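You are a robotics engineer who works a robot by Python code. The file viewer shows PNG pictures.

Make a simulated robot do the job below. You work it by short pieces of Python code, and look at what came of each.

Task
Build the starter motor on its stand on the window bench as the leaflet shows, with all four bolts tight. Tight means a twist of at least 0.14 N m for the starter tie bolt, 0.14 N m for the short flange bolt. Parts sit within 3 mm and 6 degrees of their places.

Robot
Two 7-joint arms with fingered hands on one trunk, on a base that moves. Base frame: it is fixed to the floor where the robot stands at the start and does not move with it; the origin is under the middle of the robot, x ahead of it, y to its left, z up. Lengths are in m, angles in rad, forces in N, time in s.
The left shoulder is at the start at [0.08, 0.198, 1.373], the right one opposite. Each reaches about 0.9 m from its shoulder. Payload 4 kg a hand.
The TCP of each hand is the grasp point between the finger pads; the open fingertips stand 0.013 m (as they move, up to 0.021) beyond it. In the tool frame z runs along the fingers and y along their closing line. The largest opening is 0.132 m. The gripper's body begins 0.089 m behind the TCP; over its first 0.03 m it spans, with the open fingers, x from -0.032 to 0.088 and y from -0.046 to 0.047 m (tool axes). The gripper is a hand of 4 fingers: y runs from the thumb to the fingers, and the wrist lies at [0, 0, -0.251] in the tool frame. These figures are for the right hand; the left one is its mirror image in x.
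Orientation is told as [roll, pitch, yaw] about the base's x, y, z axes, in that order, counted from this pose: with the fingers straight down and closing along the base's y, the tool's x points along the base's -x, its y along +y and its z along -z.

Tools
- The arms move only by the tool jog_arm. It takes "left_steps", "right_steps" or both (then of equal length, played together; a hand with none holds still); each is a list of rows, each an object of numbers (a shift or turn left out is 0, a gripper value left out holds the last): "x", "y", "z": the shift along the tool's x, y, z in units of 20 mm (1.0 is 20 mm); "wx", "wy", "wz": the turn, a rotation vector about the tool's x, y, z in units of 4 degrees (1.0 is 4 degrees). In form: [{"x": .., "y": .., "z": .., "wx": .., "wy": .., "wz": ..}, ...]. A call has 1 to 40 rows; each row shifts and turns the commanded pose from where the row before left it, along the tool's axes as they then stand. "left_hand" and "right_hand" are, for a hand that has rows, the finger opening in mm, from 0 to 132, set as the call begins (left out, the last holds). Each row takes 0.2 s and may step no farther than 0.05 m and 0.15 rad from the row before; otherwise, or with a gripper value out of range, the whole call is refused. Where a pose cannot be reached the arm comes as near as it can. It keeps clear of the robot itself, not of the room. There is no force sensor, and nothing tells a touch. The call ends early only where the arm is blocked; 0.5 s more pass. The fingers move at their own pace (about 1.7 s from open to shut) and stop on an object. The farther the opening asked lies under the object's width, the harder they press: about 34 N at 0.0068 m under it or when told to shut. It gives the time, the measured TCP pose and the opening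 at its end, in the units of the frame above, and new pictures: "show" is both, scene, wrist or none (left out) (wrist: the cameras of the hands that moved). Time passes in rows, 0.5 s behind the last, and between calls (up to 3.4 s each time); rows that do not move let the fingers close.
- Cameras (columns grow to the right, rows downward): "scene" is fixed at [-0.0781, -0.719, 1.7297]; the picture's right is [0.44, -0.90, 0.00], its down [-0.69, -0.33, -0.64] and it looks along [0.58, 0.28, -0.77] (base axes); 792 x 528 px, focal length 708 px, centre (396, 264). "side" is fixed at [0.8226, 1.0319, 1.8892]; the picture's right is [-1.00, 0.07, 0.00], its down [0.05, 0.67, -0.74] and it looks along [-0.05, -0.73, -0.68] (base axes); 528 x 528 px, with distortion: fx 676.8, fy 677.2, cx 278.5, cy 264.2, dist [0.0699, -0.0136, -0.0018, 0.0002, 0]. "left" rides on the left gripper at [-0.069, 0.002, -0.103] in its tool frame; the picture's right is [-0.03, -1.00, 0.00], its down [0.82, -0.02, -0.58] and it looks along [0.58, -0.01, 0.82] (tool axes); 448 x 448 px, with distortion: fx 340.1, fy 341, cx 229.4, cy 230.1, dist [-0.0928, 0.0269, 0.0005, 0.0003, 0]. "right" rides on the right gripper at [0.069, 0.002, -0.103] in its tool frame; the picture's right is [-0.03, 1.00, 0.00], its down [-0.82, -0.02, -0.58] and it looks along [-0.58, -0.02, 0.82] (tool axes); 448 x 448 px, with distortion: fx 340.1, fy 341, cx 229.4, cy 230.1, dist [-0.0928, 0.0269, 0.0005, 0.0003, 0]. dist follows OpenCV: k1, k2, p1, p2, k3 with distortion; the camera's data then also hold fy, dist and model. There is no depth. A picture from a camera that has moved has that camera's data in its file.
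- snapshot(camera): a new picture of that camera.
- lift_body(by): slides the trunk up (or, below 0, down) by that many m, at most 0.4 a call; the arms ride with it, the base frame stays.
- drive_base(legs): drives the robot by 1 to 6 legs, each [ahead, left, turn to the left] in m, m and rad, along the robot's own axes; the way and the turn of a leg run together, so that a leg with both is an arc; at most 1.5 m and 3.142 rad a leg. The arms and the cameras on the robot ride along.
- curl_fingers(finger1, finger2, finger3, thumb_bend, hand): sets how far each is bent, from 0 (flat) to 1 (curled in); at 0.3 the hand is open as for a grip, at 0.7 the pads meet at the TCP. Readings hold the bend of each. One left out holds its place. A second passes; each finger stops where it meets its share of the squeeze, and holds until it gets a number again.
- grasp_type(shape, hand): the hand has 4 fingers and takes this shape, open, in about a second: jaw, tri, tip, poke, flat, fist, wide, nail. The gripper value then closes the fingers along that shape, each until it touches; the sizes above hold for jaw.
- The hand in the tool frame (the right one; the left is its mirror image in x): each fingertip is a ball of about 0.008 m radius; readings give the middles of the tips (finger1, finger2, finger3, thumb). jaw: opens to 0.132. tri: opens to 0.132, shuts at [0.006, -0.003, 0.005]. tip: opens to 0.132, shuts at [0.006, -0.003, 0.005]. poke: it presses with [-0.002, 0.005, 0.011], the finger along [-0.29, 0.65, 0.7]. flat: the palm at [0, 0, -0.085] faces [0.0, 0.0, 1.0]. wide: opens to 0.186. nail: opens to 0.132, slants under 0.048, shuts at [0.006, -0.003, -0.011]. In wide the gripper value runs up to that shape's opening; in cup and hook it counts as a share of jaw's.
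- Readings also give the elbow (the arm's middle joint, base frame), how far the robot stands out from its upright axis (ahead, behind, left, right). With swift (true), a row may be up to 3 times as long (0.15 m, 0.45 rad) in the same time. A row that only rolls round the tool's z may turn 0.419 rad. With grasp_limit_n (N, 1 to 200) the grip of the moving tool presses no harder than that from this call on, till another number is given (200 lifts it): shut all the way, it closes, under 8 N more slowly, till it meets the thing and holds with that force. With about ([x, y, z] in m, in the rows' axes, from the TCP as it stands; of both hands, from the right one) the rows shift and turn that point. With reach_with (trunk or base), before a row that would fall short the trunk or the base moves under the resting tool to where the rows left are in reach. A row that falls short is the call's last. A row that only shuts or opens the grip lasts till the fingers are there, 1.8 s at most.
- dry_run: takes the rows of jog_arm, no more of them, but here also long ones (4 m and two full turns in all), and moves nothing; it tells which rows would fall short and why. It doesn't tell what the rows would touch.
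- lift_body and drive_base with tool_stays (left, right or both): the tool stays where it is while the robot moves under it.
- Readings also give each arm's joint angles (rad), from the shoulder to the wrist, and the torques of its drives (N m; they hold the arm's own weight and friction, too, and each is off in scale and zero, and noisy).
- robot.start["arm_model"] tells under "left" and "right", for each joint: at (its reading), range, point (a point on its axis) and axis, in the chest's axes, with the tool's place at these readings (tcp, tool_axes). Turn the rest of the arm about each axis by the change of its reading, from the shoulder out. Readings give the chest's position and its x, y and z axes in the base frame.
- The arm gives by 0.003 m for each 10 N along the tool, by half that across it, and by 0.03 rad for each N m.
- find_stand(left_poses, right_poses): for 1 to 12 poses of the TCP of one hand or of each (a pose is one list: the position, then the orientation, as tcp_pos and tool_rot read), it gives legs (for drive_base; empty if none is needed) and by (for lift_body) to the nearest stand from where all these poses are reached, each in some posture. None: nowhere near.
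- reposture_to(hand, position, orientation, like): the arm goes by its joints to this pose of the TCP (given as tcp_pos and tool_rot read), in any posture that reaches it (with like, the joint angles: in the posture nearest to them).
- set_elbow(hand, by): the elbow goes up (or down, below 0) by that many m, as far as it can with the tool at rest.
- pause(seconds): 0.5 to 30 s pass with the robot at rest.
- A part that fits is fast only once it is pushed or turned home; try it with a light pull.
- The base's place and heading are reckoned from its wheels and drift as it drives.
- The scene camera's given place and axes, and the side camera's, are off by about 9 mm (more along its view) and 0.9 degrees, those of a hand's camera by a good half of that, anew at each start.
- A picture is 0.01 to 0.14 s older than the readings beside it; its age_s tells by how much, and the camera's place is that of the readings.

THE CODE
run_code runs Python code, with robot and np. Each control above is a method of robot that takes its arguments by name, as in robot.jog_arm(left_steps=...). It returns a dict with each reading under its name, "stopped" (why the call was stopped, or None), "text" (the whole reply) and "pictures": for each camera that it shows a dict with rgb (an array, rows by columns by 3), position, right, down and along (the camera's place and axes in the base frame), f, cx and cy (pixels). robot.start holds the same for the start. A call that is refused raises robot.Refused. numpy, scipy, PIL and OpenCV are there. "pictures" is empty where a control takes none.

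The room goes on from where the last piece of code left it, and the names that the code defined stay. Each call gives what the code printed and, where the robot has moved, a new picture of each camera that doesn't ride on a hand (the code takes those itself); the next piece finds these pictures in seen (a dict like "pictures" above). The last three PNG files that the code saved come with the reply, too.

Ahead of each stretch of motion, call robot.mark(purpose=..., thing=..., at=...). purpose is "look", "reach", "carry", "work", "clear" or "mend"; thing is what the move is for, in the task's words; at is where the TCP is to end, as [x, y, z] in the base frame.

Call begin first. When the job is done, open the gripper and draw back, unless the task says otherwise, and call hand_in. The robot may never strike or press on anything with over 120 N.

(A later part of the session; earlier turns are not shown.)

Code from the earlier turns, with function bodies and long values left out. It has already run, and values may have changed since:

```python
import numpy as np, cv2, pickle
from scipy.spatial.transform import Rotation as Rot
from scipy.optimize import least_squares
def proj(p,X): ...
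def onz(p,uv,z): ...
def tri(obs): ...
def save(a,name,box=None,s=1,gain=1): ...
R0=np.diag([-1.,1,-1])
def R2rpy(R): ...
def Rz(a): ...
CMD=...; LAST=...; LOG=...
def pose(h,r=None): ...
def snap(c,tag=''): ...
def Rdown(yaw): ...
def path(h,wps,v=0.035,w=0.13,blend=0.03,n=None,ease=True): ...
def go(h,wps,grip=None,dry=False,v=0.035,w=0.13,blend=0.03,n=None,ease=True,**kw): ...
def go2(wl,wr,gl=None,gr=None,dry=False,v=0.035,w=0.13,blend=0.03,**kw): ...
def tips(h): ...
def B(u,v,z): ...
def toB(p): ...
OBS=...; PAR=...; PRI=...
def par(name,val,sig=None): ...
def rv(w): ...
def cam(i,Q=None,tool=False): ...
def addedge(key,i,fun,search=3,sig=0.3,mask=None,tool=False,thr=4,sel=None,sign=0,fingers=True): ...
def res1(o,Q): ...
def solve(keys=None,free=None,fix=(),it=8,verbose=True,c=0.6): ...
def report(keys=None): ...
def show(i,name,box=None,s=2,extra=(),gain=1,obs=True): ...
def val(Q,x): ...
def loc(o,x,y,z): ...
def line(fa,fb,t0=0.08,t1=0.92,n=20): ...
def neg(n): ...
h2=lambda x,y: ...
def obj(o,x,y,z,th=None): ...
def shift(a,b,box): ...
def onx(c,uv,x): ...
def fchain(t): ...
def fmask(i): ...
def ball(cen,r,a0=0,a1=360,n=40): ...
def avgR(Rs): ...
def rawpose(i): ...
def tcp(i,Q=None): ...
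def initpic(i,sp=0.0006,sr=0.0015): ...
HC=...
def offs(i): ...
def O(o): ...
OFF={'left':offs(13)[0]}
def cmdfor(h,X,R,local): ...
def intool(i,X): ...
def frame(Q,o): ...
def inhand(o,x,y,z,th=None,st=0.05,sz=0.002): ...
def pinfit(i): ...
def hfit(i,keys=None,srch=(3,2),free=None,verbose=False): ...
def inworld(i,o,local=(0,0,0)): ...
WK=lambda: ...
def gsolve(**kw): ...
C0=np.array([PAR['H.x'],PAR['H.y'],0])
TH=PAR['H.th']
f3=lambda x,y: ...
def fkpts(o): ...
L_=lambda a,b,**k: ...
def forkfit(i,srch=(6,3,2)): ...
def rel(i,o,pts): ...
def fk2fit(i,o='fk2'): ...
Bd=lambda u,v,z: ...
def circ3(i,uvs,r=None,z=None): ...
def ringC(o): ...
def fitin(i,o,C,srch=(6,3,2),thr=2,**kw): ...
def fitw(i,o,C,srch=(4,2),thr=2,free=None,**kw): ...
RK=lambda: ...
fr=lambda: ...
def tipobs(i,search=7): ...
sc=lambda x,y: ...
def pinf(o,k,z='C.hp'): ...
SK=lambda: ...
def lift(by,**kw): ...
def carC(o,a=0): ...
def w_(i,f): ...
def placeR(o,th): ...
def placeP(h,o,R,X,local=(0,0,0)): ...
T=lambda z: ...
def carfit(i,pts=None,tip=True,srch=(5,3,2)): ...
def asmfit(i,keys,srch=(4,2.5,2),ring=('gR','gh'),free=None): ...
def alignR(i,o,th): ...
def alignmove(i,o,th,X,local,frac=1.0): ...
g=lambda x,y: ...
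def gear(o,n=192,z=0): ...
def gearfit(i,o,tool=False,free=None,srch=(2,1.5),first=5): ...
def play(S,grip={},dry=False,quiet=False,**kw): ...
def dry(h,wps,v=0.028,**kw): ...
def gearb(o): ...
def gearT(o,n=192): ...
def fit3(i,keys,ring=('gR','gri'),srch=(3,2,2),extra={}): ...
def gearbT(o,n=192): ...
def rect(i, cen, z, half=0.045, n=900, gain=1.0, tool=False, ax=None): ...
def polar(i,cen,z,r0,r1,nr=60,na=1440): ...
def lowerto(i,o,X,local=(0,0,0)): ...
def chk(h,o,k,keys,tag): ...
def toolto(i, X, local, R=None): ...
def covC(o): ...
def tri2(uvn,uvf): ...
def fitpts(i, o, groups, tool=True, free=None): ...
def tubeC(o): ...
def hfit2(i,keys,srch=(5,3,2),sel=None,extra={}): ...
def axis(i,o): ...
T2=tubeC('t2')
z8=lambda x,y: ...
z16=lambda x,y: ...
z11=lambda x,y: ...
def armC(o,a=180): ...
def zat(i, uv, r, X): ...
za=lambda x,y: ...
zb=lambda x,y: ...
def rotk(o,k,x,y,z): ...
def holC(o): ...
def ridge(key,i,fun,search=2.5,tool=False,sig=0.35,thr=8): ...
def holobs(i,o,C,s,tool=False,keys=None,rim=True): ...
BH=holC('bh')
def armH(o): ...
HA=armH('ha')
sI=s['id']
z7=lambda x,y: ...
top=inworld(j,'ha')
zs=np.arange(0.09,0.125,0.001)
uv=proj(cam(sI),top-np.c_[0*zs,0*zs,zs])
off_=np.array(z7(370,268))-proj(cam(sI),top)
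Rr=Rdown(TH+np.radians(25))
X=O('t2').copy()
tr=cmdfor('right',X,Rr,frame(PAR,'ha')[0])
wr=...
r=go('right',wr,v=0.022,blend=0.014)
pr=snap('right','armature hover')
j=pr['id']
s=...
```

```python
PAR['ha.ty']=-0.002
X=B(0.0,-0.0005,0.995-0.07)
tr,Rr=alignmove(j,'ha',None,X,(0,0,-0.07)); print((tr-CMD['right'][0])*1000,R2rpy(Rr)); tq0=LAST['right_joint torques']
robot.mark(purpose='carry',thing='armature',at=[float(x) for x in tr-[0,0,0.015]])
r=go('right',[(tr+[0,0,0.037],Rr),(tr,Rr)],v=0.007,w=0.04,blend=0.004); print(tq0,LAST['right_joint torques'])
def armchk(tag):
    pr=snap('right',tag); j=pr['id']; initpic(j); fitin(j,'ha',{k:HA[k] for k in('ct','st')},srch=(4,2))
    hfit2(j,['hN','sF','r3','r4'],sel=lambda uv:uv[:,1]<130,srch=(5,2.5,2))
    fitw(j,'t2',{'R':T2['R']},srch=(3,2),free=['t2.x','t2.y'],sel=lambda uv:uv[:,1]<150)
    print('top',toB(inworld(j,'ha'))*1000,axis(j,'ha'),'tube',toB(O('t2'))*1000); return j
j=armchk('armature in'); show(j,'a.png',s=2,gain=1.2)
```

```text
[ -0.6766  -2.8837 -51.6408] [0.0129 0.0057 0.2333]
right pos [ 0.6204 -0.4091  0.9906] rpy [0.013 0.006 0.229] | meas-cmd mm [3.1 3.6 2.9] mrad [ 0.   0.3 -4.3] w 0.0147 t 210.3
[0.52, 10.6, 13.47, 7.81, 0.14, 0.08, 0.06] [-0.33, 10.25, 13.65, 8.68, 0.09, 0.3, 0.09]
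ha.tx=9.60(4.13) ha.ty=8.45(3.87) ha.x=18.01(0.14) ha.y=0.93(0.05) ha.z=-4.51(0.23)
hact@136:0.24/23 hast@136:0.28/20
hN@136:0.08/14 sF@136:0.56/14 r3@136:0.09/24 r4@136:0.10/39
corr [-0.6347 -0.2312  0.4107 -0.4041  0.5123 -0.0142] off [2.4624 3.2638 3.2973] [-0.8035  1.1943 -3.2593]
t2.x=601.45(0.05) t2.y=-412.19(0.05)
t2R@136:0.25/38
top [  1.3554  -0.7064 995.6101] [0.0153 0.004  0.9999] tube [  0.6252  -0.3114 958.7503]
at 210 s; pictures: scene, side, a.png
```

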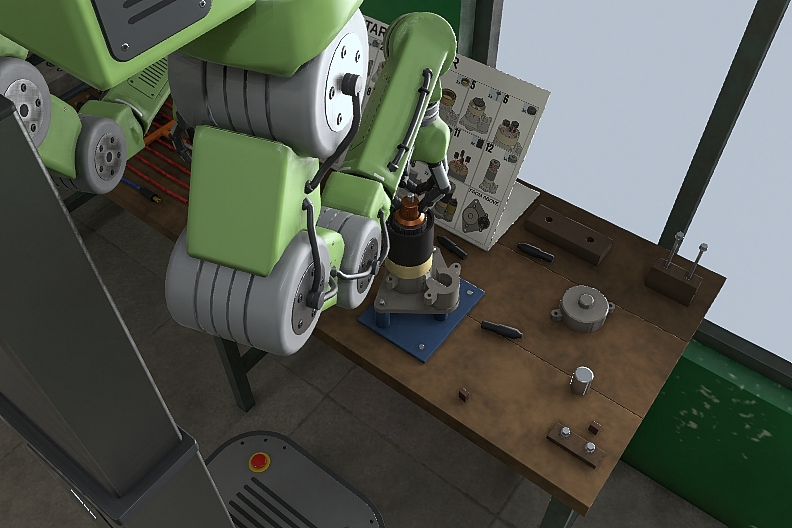

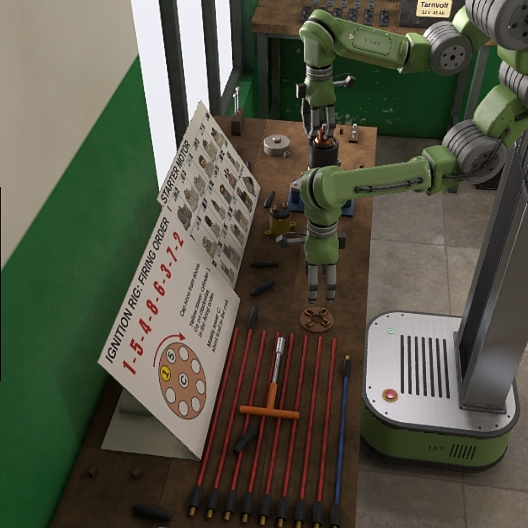

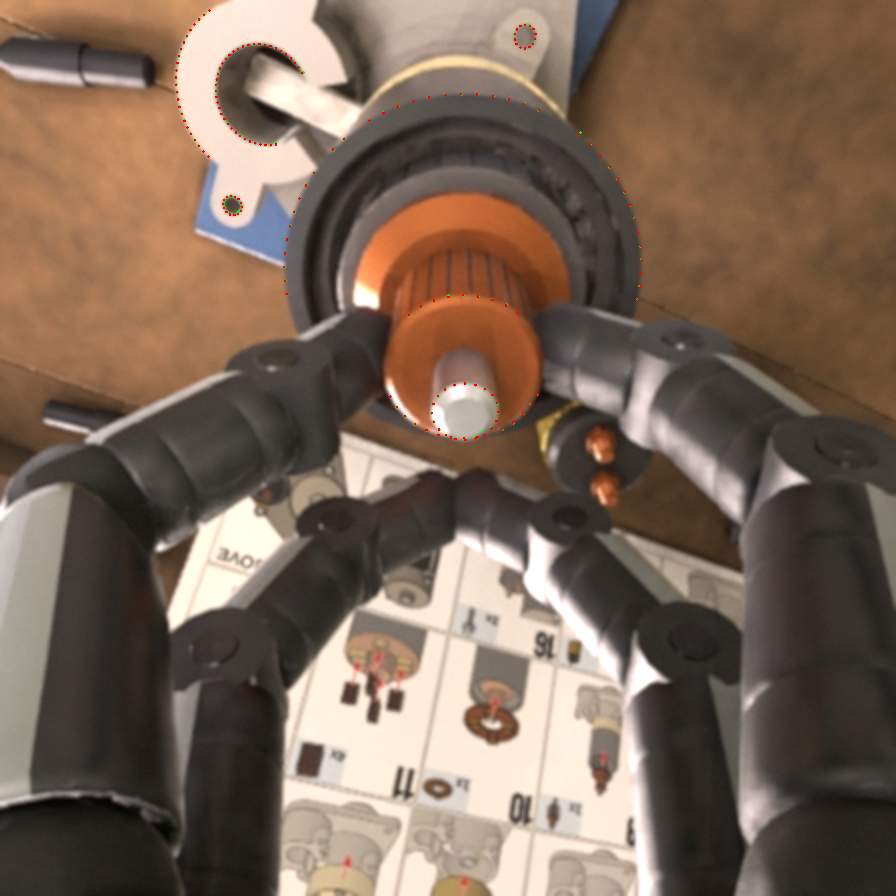

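```python
tr=CMD['right'][0]+Bd(-1.4,0.4,-16.8); tq0=LAST['right_joint torques']
r=go('right',[(tr+[0,0,0.013],None),(tr,None)],v=0.004,blend=0.002); print(tq0,LAST['right_joint torques']); tips('right')
j=armchk('armature down'); show(j,'a.png',s=2,gain=1.2)
```

```text
right pos [ 0.6189 -0.4077  0.9762] rpy [0.013 0.006 0.229] | meas-cmd mm [2.9 4.4 5.3] mrad [ 0.   0.3 -4.3] w 0.0148 t 211.7
[-0.33, 10.25, 13.65, 8.68, 0.09, 0.3, 0.09] [0.38, 8.89, 11.73, 6.75, 0.02, 0.28, 0.01]
tips [[17.8, 19.5, 4.5], [-17.3, 3.1, 3.2], [-18.0, -6.0, 3.3], [18.1, -16.0, 4.3]] [0.64, 0.72, 0.71, 0.63] jaw
ha.tx=12.79(4.26) ha.ty=-5.88(3.73) ha.x=18.13(0.14) ha.y=0.95(0.05) ha.z=-5.04(0.23)
hact@137:0.20/24 hast@137:0.24/20
hN@137:0.12/14 sF@137:0.48/14 r3@137:0.11/26 r4@137:0.23/40
corr [-0.76   -0.2122  0.6508 -0.5873  0.5452  0.2806] off [2.1464 3.2075 5.6992] [-0.9275  0.8851 -3.0948]
t2.x=601.44(0.04) t2.y=-412.01(0.05)
t2R@137:0.16/37
top [ -0.4547  -0.4672 981.7347] [0.0006 0.0009 1.    ] tube [  0.5796  -0.1353 958.7503]
at 212 s; pictures: scene, side, a.png
```

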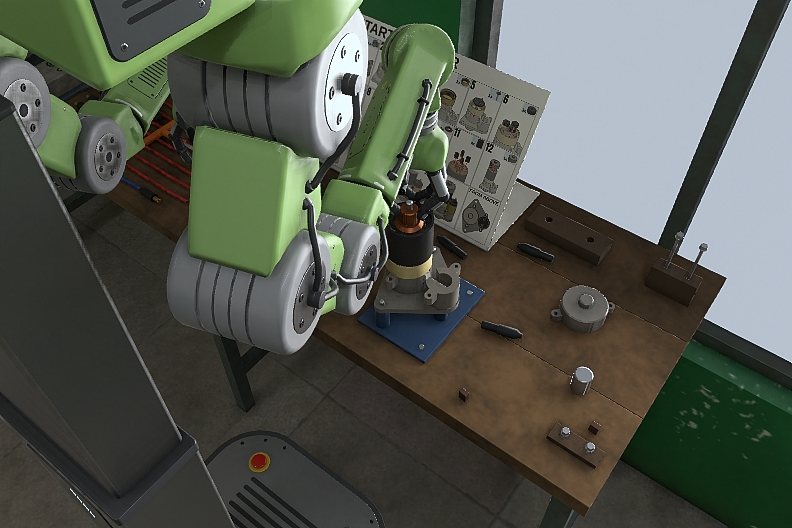

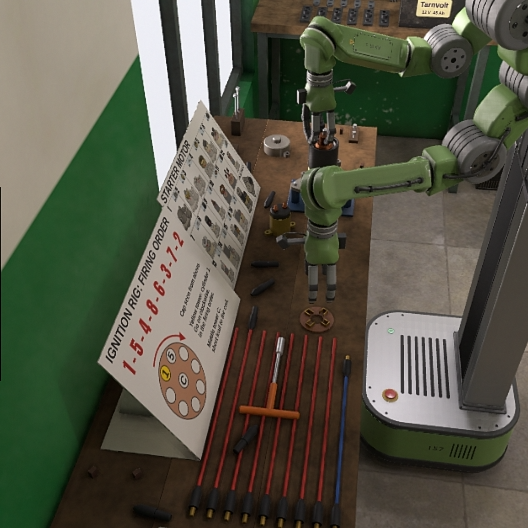

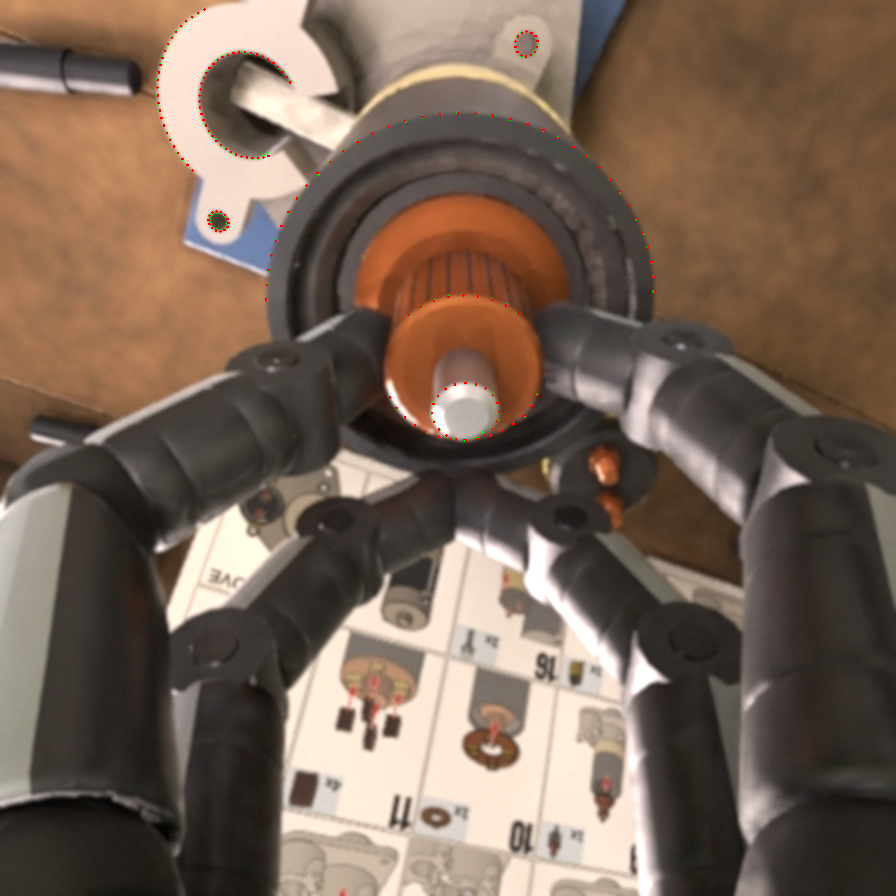

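```python
initpic(131)
for s in (3,2):
    ks=holobs(131,'bh',BH,s)+holobs(126,'bh',BH,s)+holobs(70,'bh',BH,s)
    solve(ks,free=['bh','B','p70','p131'],verbose=s==2)
pl=snap('left','holder pre2'); i=pl['id']; initpic(i)
for s in (4,2):
    ks=holobs(i,'bh',BH,s); solve(ks,free=['p%d'%i],verbose=False)
report(ks); print(offs(i))
RL=Rdown(PAR['bh.th']-np.pi/4+0.005); tl=toolto(i,O('bh'),(0,0,0.0125+0.004),RL); print((tl-CMD['left'][0])*1000)
# brush 1 from picture 71 and the scene picture
show(71,'a.png',box=(345,95,425,175),s=10,obs=False); show(72,'b.png',box=(450,380,480,410),s=24,obs=False,gain=1.4)
show(99,'c.png',box=(0,0,448,448),s=1)
print([(p['id'],p['tag'],np.round(proj(cam(p['id']),B(-0.105,-0.181,0.77)))) for p in LOG if p['cam']=='right' and p['id']>60 and p['id']<90])
```

```text
B.R=38.26(0.21) B.h=8.01(0.06) B.rh=14.30(0.08) B.ro=30.67(0.17) B.w=5.96(0.03) bh.th=767.80(0.80) bh.x=657.35(0.34) bh.y=9.44(0.02) bh.z=765.55(0.86)
bhR@138:0.14/80 bhrh@138:0.15/30 bhe0@138:0.08/7 bha0@138:0.14/8 bhb0@138:0.20/8 bhe1@138:0.13/7 bha1@138:0.15/8 bhb1@138:0.08/8 bhe2@138:0.07/7 bha2@138:0.09/8 bhb2@138:0.01/8 bhe3@138:0.17/7 bha3@138:0.12/8 bhb3@138:0.01/8
(array([0.0002, 0.0002, 0.0025]), array([ 0.0013, -0.0041, -0.0032]))
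[ -1.0398   0.347  -95.4853]
[(62, 'carrier entered', array([ 385., -165.])), (64, 'carrier low', array([ 520., -210.])), (65, 'carrier let go', array([ 532., -216.])), (67, 'q1 pre', array([368.,  24.])), (69, 'q1 pre', array([384., 131.])), (71, 'q1 held', array([391., 142.])), (74, 'q1 lifted', array([362., 119.])), (75, 'q1 hover', array([528., -21.])), (76, 'q1 low', array([559., -27.])), (77, 'q1 on pin', array([562., -26.])), (80, 'q1 above pin', array([556., -25.])), (81, 'q1 above pin', array([555., -26.])), (82, 'q1 released', array([554., -28.])), (84, 'q2 pre', array([282., 417.])), (86, 'q2 low', array([249., 466.])), (88, 'q2 held', array([249., 466.]))]
at 212 s; pictures: a.png, b.png, c.png
```

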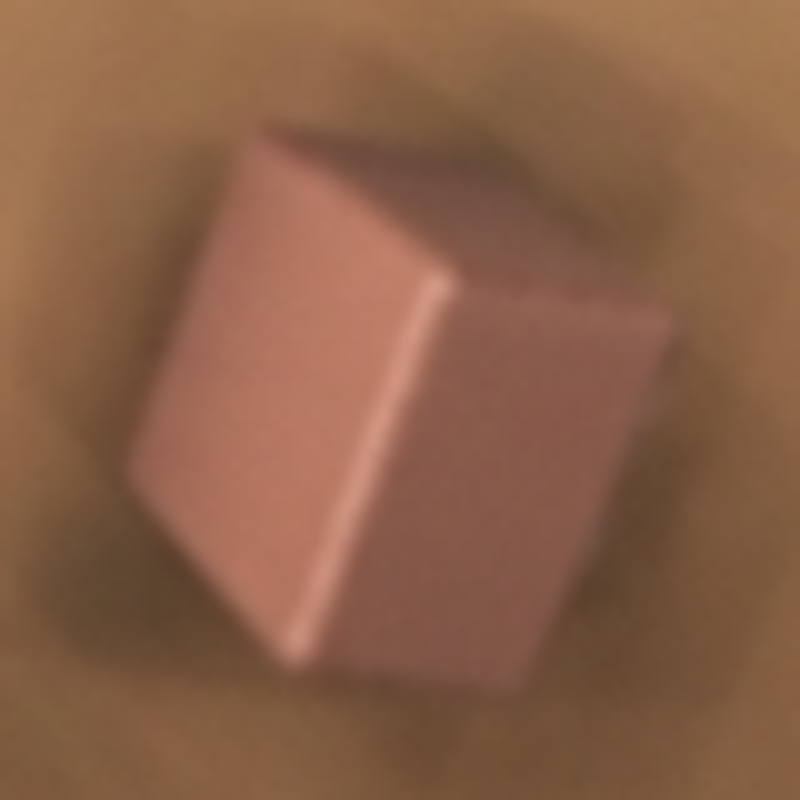

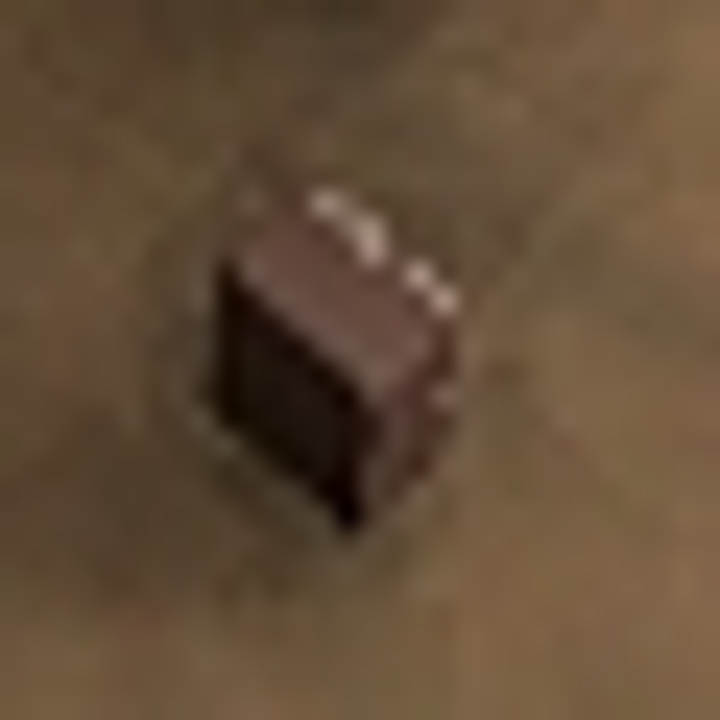

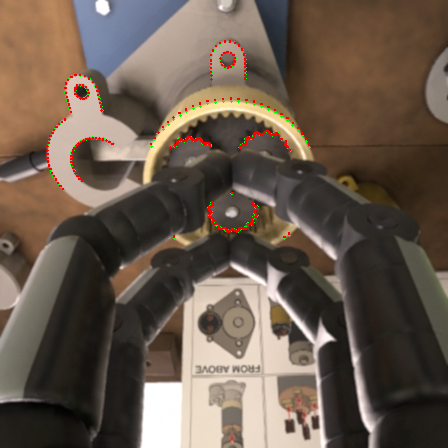

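```python
zq=lambda x,y:(345+(x+.5)/10-.5,95+(y+.5)/10-.5); initpic(71)
par('K.a',0.0075); par('K.b',0.0045); par('K.h',0.018)
obj('k1',*B(-0.105,-0.181,0.778),TH+np.radians(100))
cn=lambda o,sx,sy,bot: loc(o,lambda Q:sx*Q['K.a'],lambda Q:sy*Q['K.b'],(neg('K.h') if bot else 0))
def f(x):
    Q=dict(PAR); Q['k1.x'],Q['k1.y'],Q['k1.th'],Q['K.a'],Q['K.b'],Q['K.h']=x; Q['k1.z']=0.7602+x[5]; c=cam(71)
    pts=[((-1,-1,0),(448,275)),((-1,1,0),(683,315)),((1,1,0),(522,697)),((1,-1,0),(292,675)),((-1,-1,1),(255,118)),((1,-1,1),(122,478)),((-1,1,1),(488,155))]
    return np.concatenate([proj(c,cn('k1',*a)(Q))-zq(*b) for a,b in pts])
s=least_squares(f,[PAR['k1.x'],PAR['k1.y'],PAR['k1.th'],0.0075,0.0045,0.018],x_scale=[1e-3,1e-3,0.1,1e-3,1e-3,1e-3]); print(s.x,np.round(s.fun,1),toB(np.r_[s.x[:2],0]),np.degrees(s.x[2]-TH))
PAR['k1.x'],PAR['k1.y'],PAR['k1.th'],PAR['K.a'],PAR['K.b'],PAR['K.h']=s.x; PAR['k1.z']=0.7602+s.x[5]
show(84,'a.png',box=(295,210,345,260),s=14,obs=False); show(72,'b.png',box=(580,413,610,443),s=24,obs=False,gain=1.4)
```

```text
[ 0.464  -0.5703  1.2166  0.0068  0.0042  0.0171] [-0.3 -0.5  0.8 -0.1  0.1  0.7 -0.2 -0.7  0.1  0.1  0.7  0.2 -1.2  0.4] [-0.1021 -0.1829  0.    ] 81.34124024992842
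at 212 s; pictures: a.png, b.png
```

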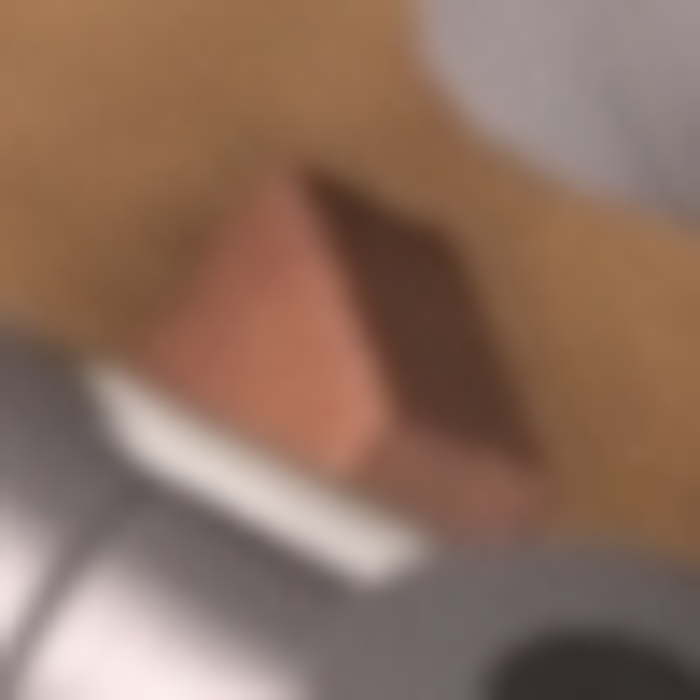

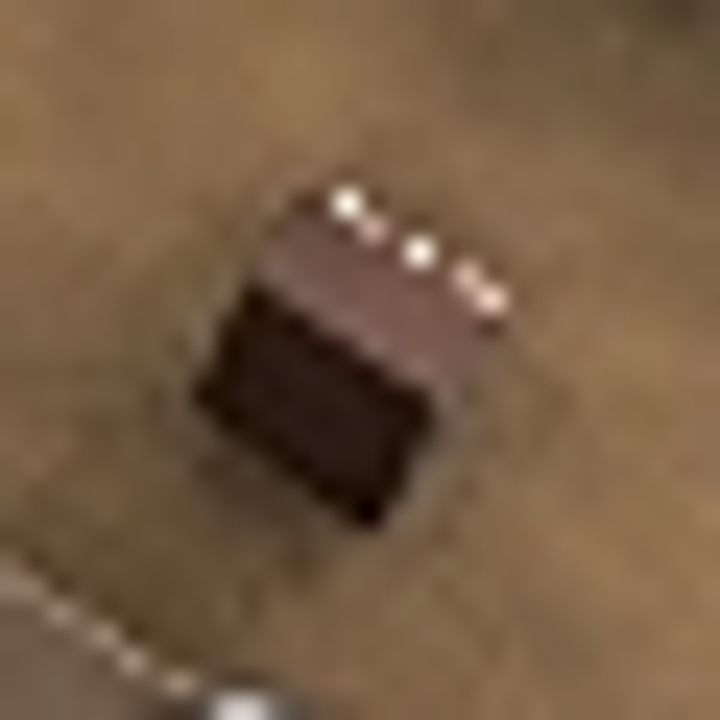

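```python
z24=lambda x,y:(580+(x+.5)/24-.5,413+(y+.5)/24-.5)
P=np.array([toB(onz(cam(72),z24(*a),0.7775)) for a in[(255,275),(325,185),(505,300),(435,400)]])*1000; print(P,P.mean(0),np.degrees(np.arctan2(*((P[0]+P[1]-P[2]-P[3])[1::-1]))))
show(72,'a.png',box=(540,410,620,480),s=12,obs=False,gain=1.4)
show(83,'b.png',box=(250,330,330,400),s=12,obs=False); show(86,'c.png',box=(290,270,380,400),s=7,obs=False)
```

```text
[[ -34.9422 -363.0375  777.5   ]
 [ -26.8085 -363.6148  777.5   ]
 [ -27.1868 -376.0468  777.5   ]
 [ -35.8872 -375.736   777.5   ]] [ -31.2062 -369.6088  777.5   ] 86.98590169250208
at 212 s; pictures: a.png, b.png, c.png
```

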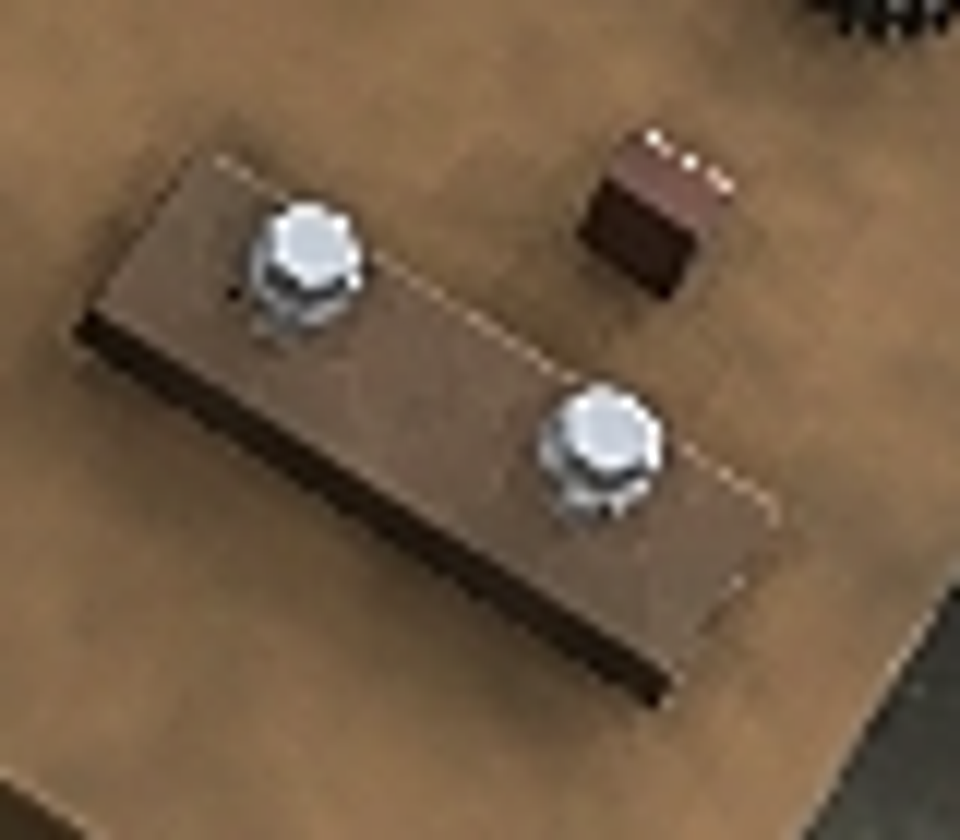

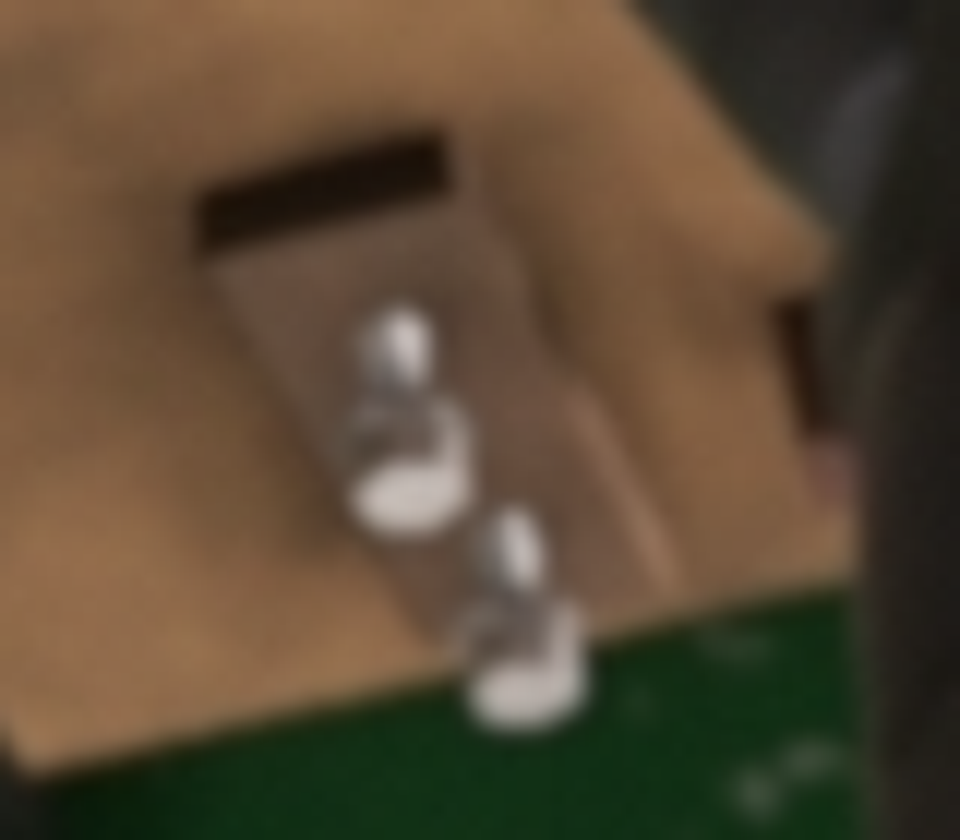

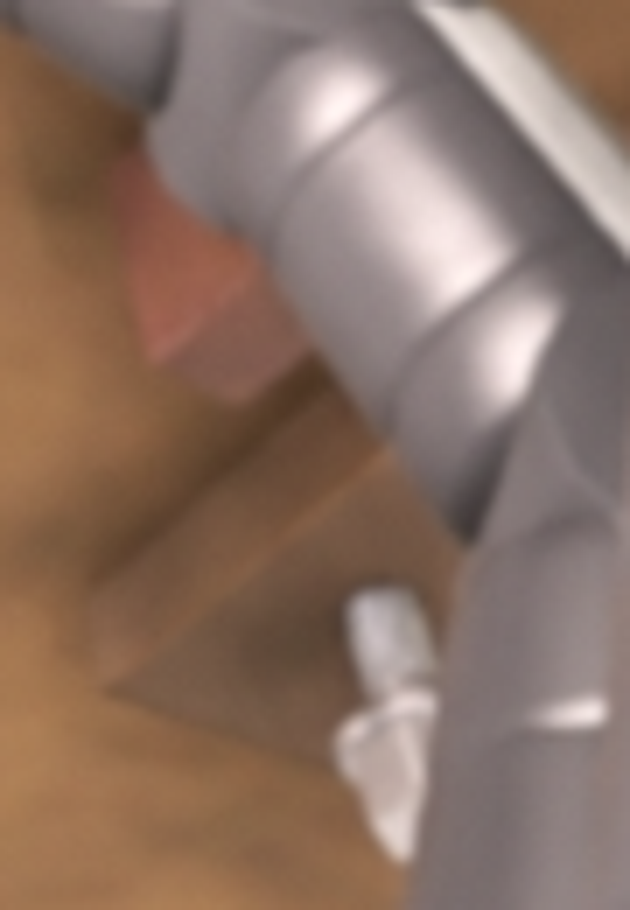

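```python
zs_=lambda x,y:(540+(x+.5)/12-.5,410+(y+.5)/12-.5); zl=lambda x,y:(250+(x+.5)/12-.5,330+(y+.5)/12-.5)
SB=[]
for a,b in[((313,245),(410,497)),((610,430),(525,695)),((88,308),(200,255)),((210,152),(450,200))]:
    X,e=tri([(cam(72),zs_(*a)),(cam(83),zl(*b))]); print(toB(X)*1000,e*1000); SB.append(X)
```

```text
[ -70.5506 -340.2102  787.497 ] [0.4679 0.4679]
[ -70.544  -380.1631  787.7458] [0.652 0.652]
[ -83.9399 -320.2199  768.1704] [0.4862 0.4862]
[ -57.3403 -321.5425  768.9403] [0.2416 0.2416]
at 212 s; pictures: none, as the robot has not moved
```

```python
c0,R_=CMD['right']
robot.mark(purpose='clear',thing='armature',at=[float(x) for x in c0+[0,0,0.045]])
S=[(c0,R_),(c0+[0,0,0.002],R_)]+path('right',[(c0+[0,0,0.045],R_)],n=4)
r=play({'right':S},{'right':36},grasp_limit_n=10)
pr=snap('right','armature set'); j=pr['id']; initpic(j)
hfit2(j,['hN','sF','r3','r4'],sel=lambda uv:uv[:,1]<130,srch=(5,2.5,2))
fitw(j,'t2',{'R':T2['R']},srch=(3,2),free=['t2.x','t2.y'])
obj('a2',C0[0],C0[1],0.9815); par('a2.tx',0,0.01); par('a2.ty',0,0.01); A2=armH('a2'); fitw(j,'a2',A2,srch=(4,2))
print('armature',toB(O('a2'))*1000,'tube',toB(O('t2'))*1000); show(j,'c.png',s=2,gain=1.3)
obj('k2',*B(-0.0312,-0.3696,0.7775),TH+np.radians(87))
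Rr=Rdown(TH+np.radians(78.4)); OFF['right']=np.array([0.002,0.002,0.002])
tr=cmdfor('right',O('k2'),Rr,(-0.018,0,0.042))
wr=[(B(0.04,-0.12,1.01),None),(B(0.0,-0.33,0.90),Rr),(tr+[0,0,0.03],Rr),(tr,Rr)]
robot.mark(purpose='reach',thing='brush holder',at=[float(x) for x in tl])
r=go2([(tl+[0,0,0.03],RL),(tl,RL)],wr,gr=18,v=0.035,blend=0.05)
if r['stopped']:
    for h in('left','right'): CMD[h]=list(pose(h))
pl=snap('left','holder low'); pr=snap('right','brush2 pre'); i=pl['id']; j=pr['id']; initpic(i); initpic(j)
show(i,'a.png',s=2,gain=1.3); show(j,'b.png',s=2)
```

```text
right pos [ 0.6172 -0.4074  1.0184] rpy [0.013 0.006 0.229] | meas-cmd mm [1.2 4.7 2.5] mrad [ 0.   0.3 -4.3] w 0.0363 t 214.1
hN@139:0.06/14 sF@139:0.77/14 r3@139:0.05/26 r4@139:0.10/40
corr [-0.4858 -1.0407  0.7797 -1.4635  0.5181  0.9257] off [1.7653 4.0945 3.5771] [-1.1278  1.0496 -3.0399]
t2.x=601.31(0.06) t2.y=-411.95(0.07)
t2R@139:0.27/65
a2.tx=6.84(1.83) a2.ty=-0.08(2.11) a2.x=600.65(0.10) a2.y=-411.27(0.05) a2.z=981.46(0.27)
a2ct@139:0.32/34 a2st@139:0.16/20 a2kt@139:0.51/55
armature [ -0.3395   0.4226 981.4594] tube [  0.4441  -0.1091 958.7503]
left pos [0.6583 0.0084 0.7784] rpy [ 0.001 -0.002 -0.014] | meas-cmd mm [ 1.3 -0.8 -1.1] mrad [ 1.  -2.  -1.4] w 0.0678 t 219.0
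right pos [ 0.4881 -0.7797  0.8184] rpy [-0.002 -0.002  1.156] | meas-cmd mm [1.4 6.3 0.9] mrad [ 1.  -2.6 -9.3] w 0.0182 t 219.0
at 219 s; pictures: scene, side, c.png, a.png, b.png
```

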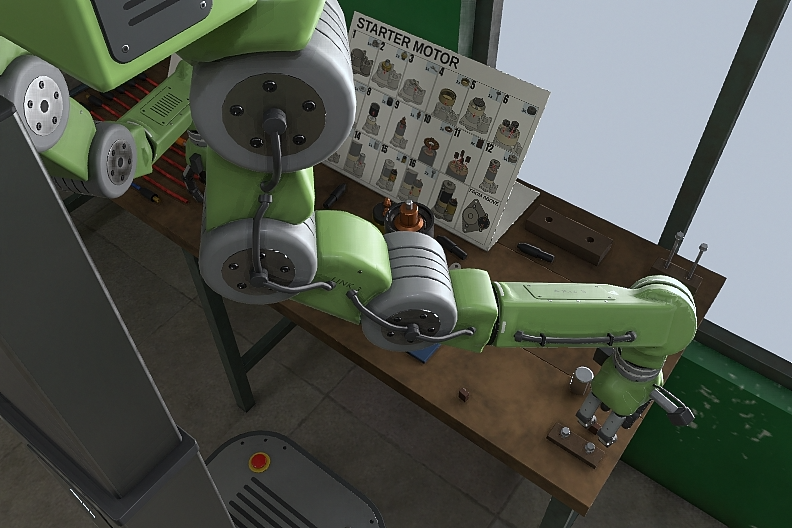

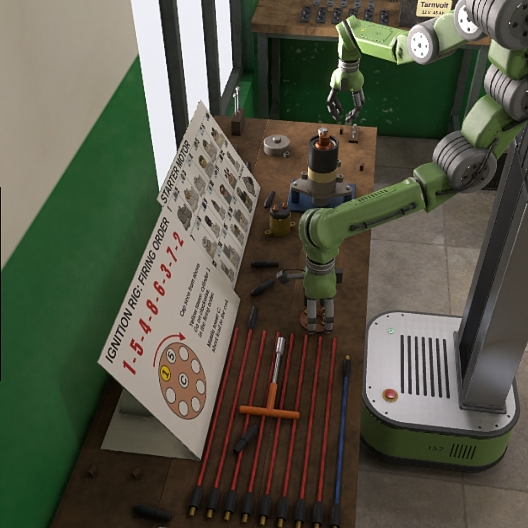

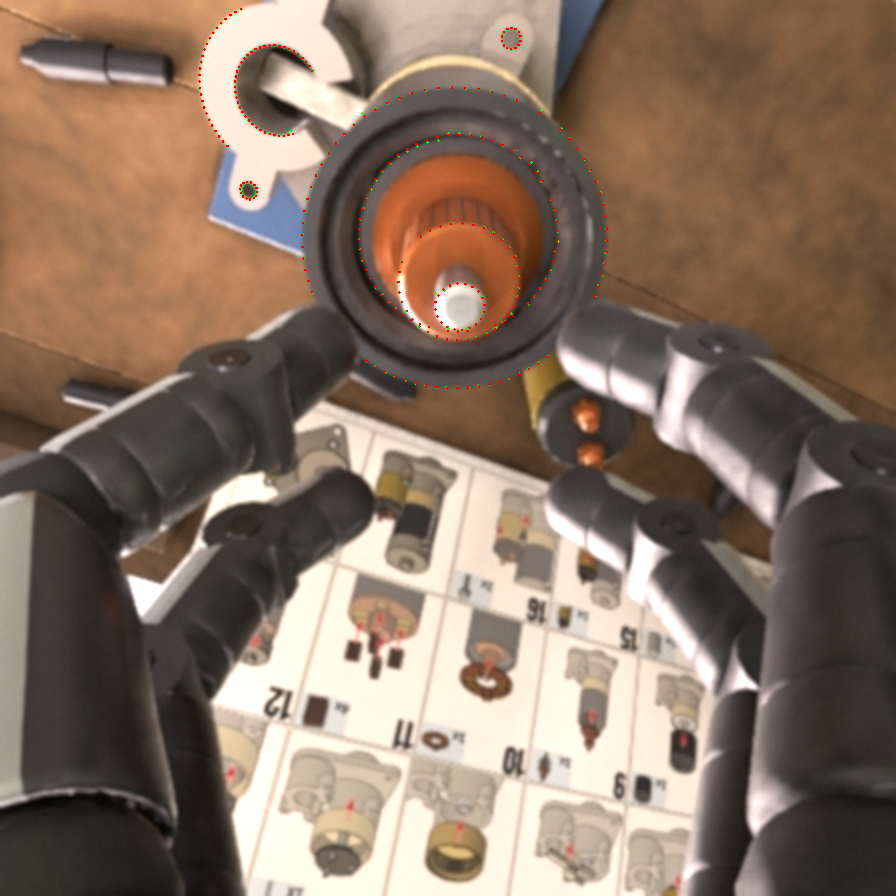

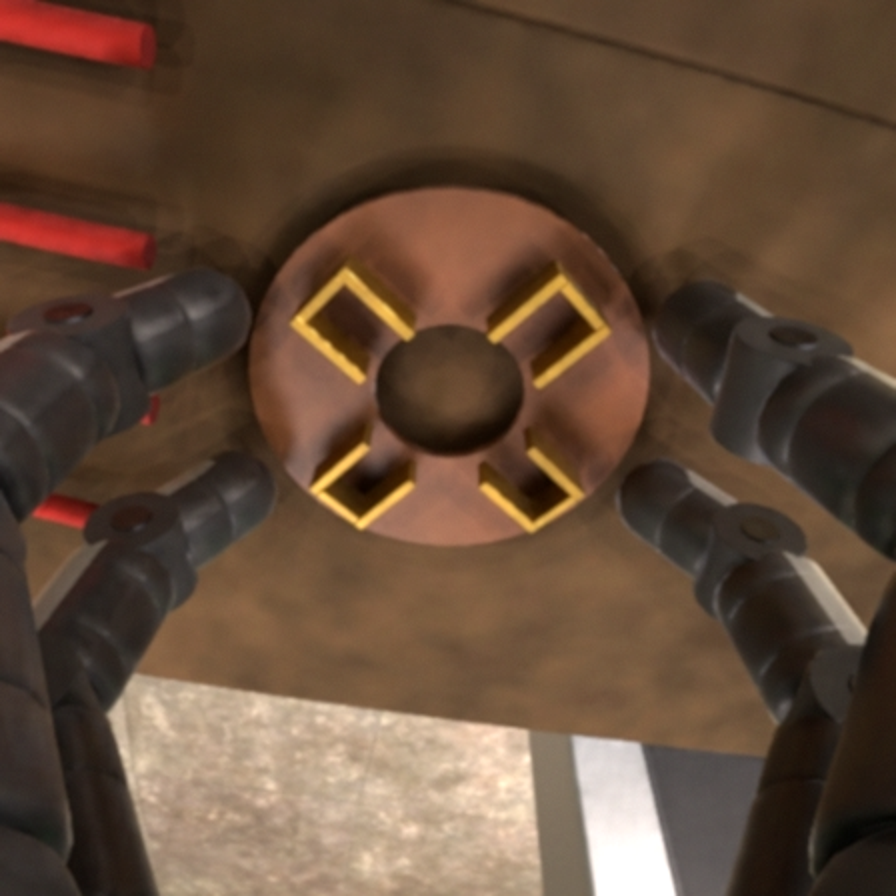

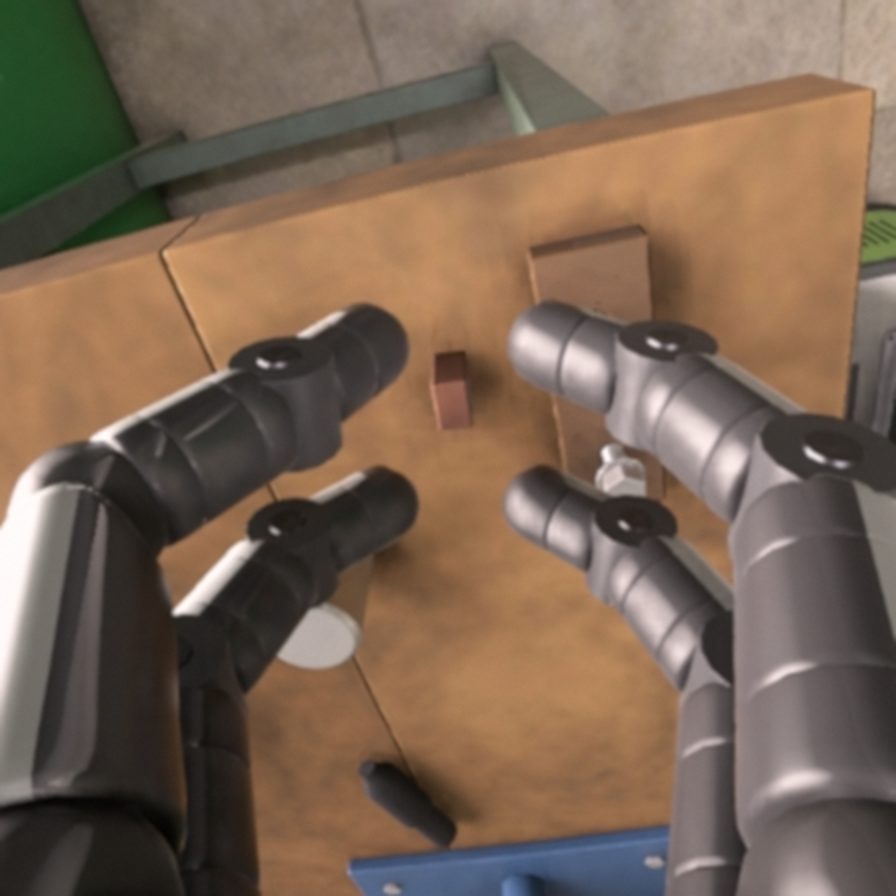

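```python
def toolobj(i,o,src,st=0.004,sz=None):
    # start an in-hand model from a world one
    tp,tR=tcp(i); p,Rw=frame(PAR,src); X=tR.T@(p-tp)
    inhand(o,*X,0.0,st=st); PRI.pop(o+'.z',None)
    if sz: PRI[o+'.z']=(X[2],sz)
    Rt_=tR.T@Rw; best=min(np.linspace(-np.pi,np.pi,721),key=lambda a:(PAR.__setitem__(o+'.th',a),np.linalg.norm(frame(PAR,o)[1]-Rt_))[1]); PAR[o+'.th']=float(best)
toolobj(i,'hb','bh'); HB=holC('hb')
def holfit(i,o='hb',C=None,srch=(4,2.5,2),tool=True,rim=True,free=None):
    C=C or HB
    for s in srch:
        ks=holobs(i,o,C,s,tool=tool,rim=rim); solve(ks,free=free or [o],verbose=s==srch[-1])
    print('res',np.round(np.median(np.abs(np.concatenate([res1(OBS[k],PAR) for k in ks if k in OBS]))),2))
holfit(i); tips('left')
def brC(o):
    E={}
    for nm,a,b in[('t0',(-1,-1,0),(1,-1,0)),('t1',(1,-1,0),(1,1,0)),('t2',(1,1,0),(-1,1,0)),('t3',(-1,1,0),(-1,-1,0)),('b0',(-1,-1,1),(1,-1,1)),('b1',(1,-1,1),(1,1,1)),('b2',(1,1,1),(-1,1,1)),('b3',(-1,1,1),(-1,-1,1)),
                  ('v0',(-1,-1,0),(-1,-1,1)),('v1',(1,-1,0),(1,-1,1)),('v2',(1,1,0),(1,1,1)),('v3',(-1,1,0),(-1,1,1))]:
        E[nm]=line(cn(o,*a),cn(o,*b),0.2,0.8,7)
    return E
def brvis(i,o,tool=False):
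    p,R=frame(PAR,o); c=R.T@(cam(i,tool=tool)['position']-p)
    F={0:c[1]<-PAR['K.b']-0.003,1:c[0]>PAR['K.a']+0.003,2:c[1]>PAR['K.b']+0.003,3:c[0]<-PAR['K.a']-0.003}
    ks=['t0','t1','t2','t3']+['b%d'%k for k in range(4) if F[k]]+['v%d'%k for k in range(4) if F[k]!=F[(k-1)%4]]
    return ks
def brobs(i,o,s,tool=False,thr=2,fingers=True):
    E=brC(o); ks=[]
    for k in brvis(i,o,tool):
        if addedge(o+k,i,E[k],search=s,thr=thr,tool=tool,fingers=fingers): ks.append((o+k,i))
    return ks
X=onz(cam(j),h2(453,408),0.7775); PAR['k2.x'],PAR['k2.y']=X[:2]; PRI['k2.z']=(0.7778,0.0005); PRI['k1.z']=(0.7778,0.0005); PRI['K.h']=(0.0176,0.0005)
for s in (2.5,1.5,1.5):
    ks=brobs(j,'k2',s)+brobs(71,'k1',s); solve(ks,free=['k1','k2','K'],verbose=s<2)
report(ks); print(toB(O('k2'))*1000,np.degrees(PAR['k2.th']-TH),intool(j,O('k2'))*1000)
Xb=onz(cam(j),h2(627,487),0.7876); print('bolt',toB(Xb)*1000,toB(SB[0])*1000)
show(j,'a.png',box=(195,160,340,260),s=7)
```

```text
hb.th=789.21(0.92) hb.tx=9.11(1.77) hb.ty=-1.70(1.63) hb.x=0.65(0.05) hb.y=0.18(0.02) hb.z=13.48(0.08)
res 0.17
tips [[-18.0, 42.0, 4.5], [18.3, 41.8, 5.3], [18.0, -41.5, 5.2], [-17.9, -41.3, 5.4]] [0.5, 0.5, 0.5, 0.49] jaw
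K.a=6.80(0.03) K.b=3.85(0.03) K.h=17.88(0.12) k1.th=1228.03(8.11) k1.x=464.72(0.16) k1.y=-570.84(0.18) k1.z=778.91(0.39) k2.th=1287.02(10.57) k2.x=495.21(0.12) k2.y=-766.91(0.24) k2.z=777.06(0.45)
K.a=6.81(0.03) K.b=3.85(0.03) K.h=17.89(0.12) k1.th=1227.92(8.08) k1.x=464.71(0.16) k1.y=-570.83(0.18) k1.z=778.89(0.39) k2.th=1287.61(10.56) k2.x=495.21(0.12) k2.y=-766.93(0.24) k2.z=777.08(0.45)
k2t0@141:0.37/7 k2t1@141:0.17/7 k2t2@141:0.81/7 k2t3@141:0.79/7 k2b2@141:0.81/4 k2b3@141:0.92/7 k2v0@141:0.22/7 k1t0@71:0.09/7 k1t2@71:0.36/7 k1t3@71:0.18/7 k1b0@71:0.46/7 k1b3@71:0.11/7 k1v1@71:0.07/7 k1v3@71:0.26/6
[ -31.9003 -369.1935  777.0799] 85.40768148469624 [-15.942   -1.621   41.2961]
bolt [ -71.4043 -342.3283  787.6   ] [ -70.5506 -340.2102  787.497 ]
at 219 s; pictures: a.png
```

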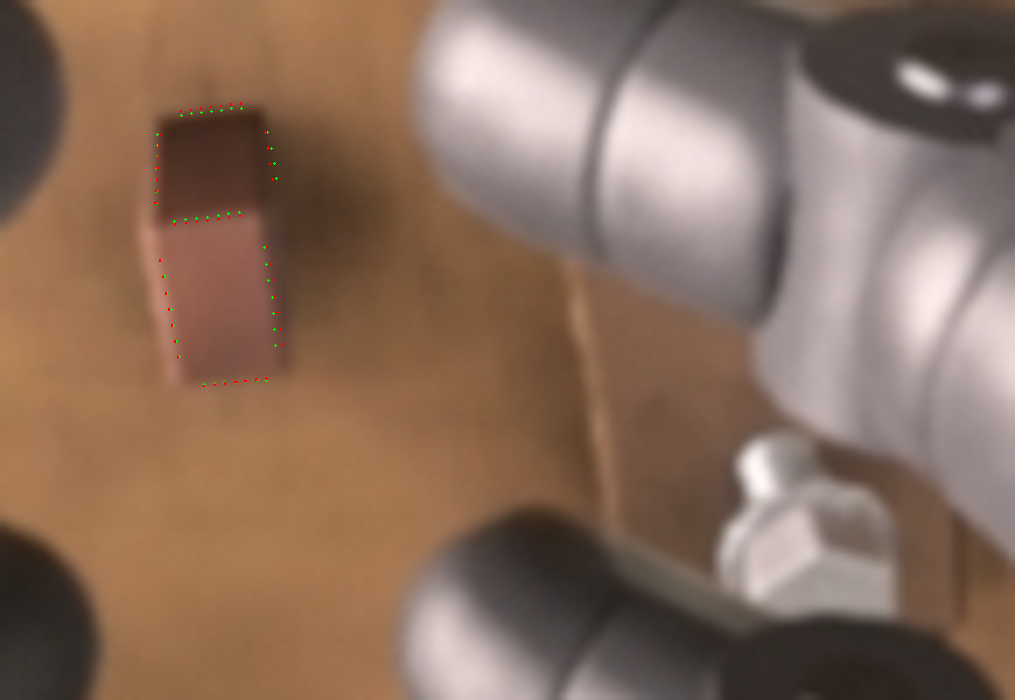

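```python
e1,e2=[toB(onz(cam(j),h2(*a),0.7685)) for a in[(529,250),(646,229)]]; print(e1*1000,e2*1000)
bolt2=B(*((e1+e2)/2+[0,0.020,0])[:2],0.7876); print(toB(bolt2)*1000)
kc=O('k2')+Bd(0.3,0,0)
for yw in (76,78,80,82):
    R_=Rdown(TH+np.radians(yw)); T=kc-R_@np.array([-0.018,0,0.0015]); print(yw,R_.T@(bolt2-T)*1000,R_.T@(bolt2+Bd(0,40,0)-T)*1000)
```

```text
[ -57.4315 -401.4429  768.5   ] [ -84.6351 -400.6669  768.5   ]
[ -71.0333 -381.0549  787.6   ]
76 [ 3.0488 35.3922 -9.0201] [-35.763   45.069   -9.0201]
78 [ 1.8008 36.1052 -9.0201] [-37.3251  44.4217  -9.0201]
80 [ 0.5287 36.7742 -9.0201] [-38.8636  43.7202  -9.0201]
82 [-0.766  37.3985 -9.0201] [-40.3767  42.9654  -9.0201]
at 219 s; pictures: none, as the robot has not moved
```

```python
Rr=Rz(np.radians(80.5)-(Rot.from_matrix(tcp(j)[1]@R0).as_euler('xyz')[2]-TH))@CMD['right'][1]
tr=toolto(j,kc,(-0.018,0,0.0018),Rr)
tl=toolto(i,inworld(i,'hb'),(0.0,0,0.0113)); print((tl-CMD['left'][0])*1000,(tr-CMD['right'][0])*1000)
SR=path('right',[(tr+[0,0,0.022],Rr),(tr,Rr)],n=8,blend=0.005); SL=path('left',[(tl,None)],n=1)
robot.mark(purpose='reach',thing='brush holder',at=[float(x) for x in tl])
tq0=LAST['left_joint torques']
r=play({'left':SL,'right':SR},{'left':20},grasp_limit_n=7.5); tips('left'); tips('right'); print(tq0,LAST['left_joint torques'])
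pl=snap('left','holder held'); pr=snap('right','brush2 low'); i=pl['id']; j=pr['id']; initpic(i); initpic(j)
PAR['hb.z']=0.0115; PAR['hb.x']=0; holfit(i)
show(i,'a.png',s=2,gain=1.3); show(j,'b.png',s=2)
```

```text
[-0.644   0.1945 -2.1828] [  1.8264  -2.8778 -39.4959]
left pos [0.6578 0.0083 0.778 ] rpy [ 0.003 -0.002 -0.014] | meas-cmd mm [ 1.4 -1.1  0.7] mrad [ 3.  -2.  -1.4] w 0.0516 t 220.9
right pos [ 0.4892 -0.7837  0.7804] rpy [-0.003  0.001  1.202] | meas-cmd mm [0.7 5.2 2.4] mrad [-2.  -2.4 -8.8] w 0.0182 t 220.9
tips [[-17.7, 34.6, 4.5], [17.7, 35.3, 6.4], [18.1, -34.5, 5.2], [-18.2, -33.0, 4.7]] [0.53, 0.54, 0.54, 0.55] jaw
tips [[18.2, 16.7, 4.6], [-17.6, 17.1, 4.6], [-18.9, -17.1, 4.9], [17.8, -16.8, 5.0]] [0.65, 0.65, 0.65, 0.64] jaw
[-0.64, 3.84, 9.87, 5.66, 0.06, -0.09, -0.01] [-0.78, 3.19, 8.85, 4.9, 0.05, -0.02, -0.01]
hb.th=787.80(0.95) hb.tx=6.32(1.89) hb.ty=-4.89(1.62) hb.x=0.16(0.05) hb.y=0.23(0.02) hb.z=13.11(0.08)
res 0.19
at 221 s; pictures: scene, side, a.png, b.png
```

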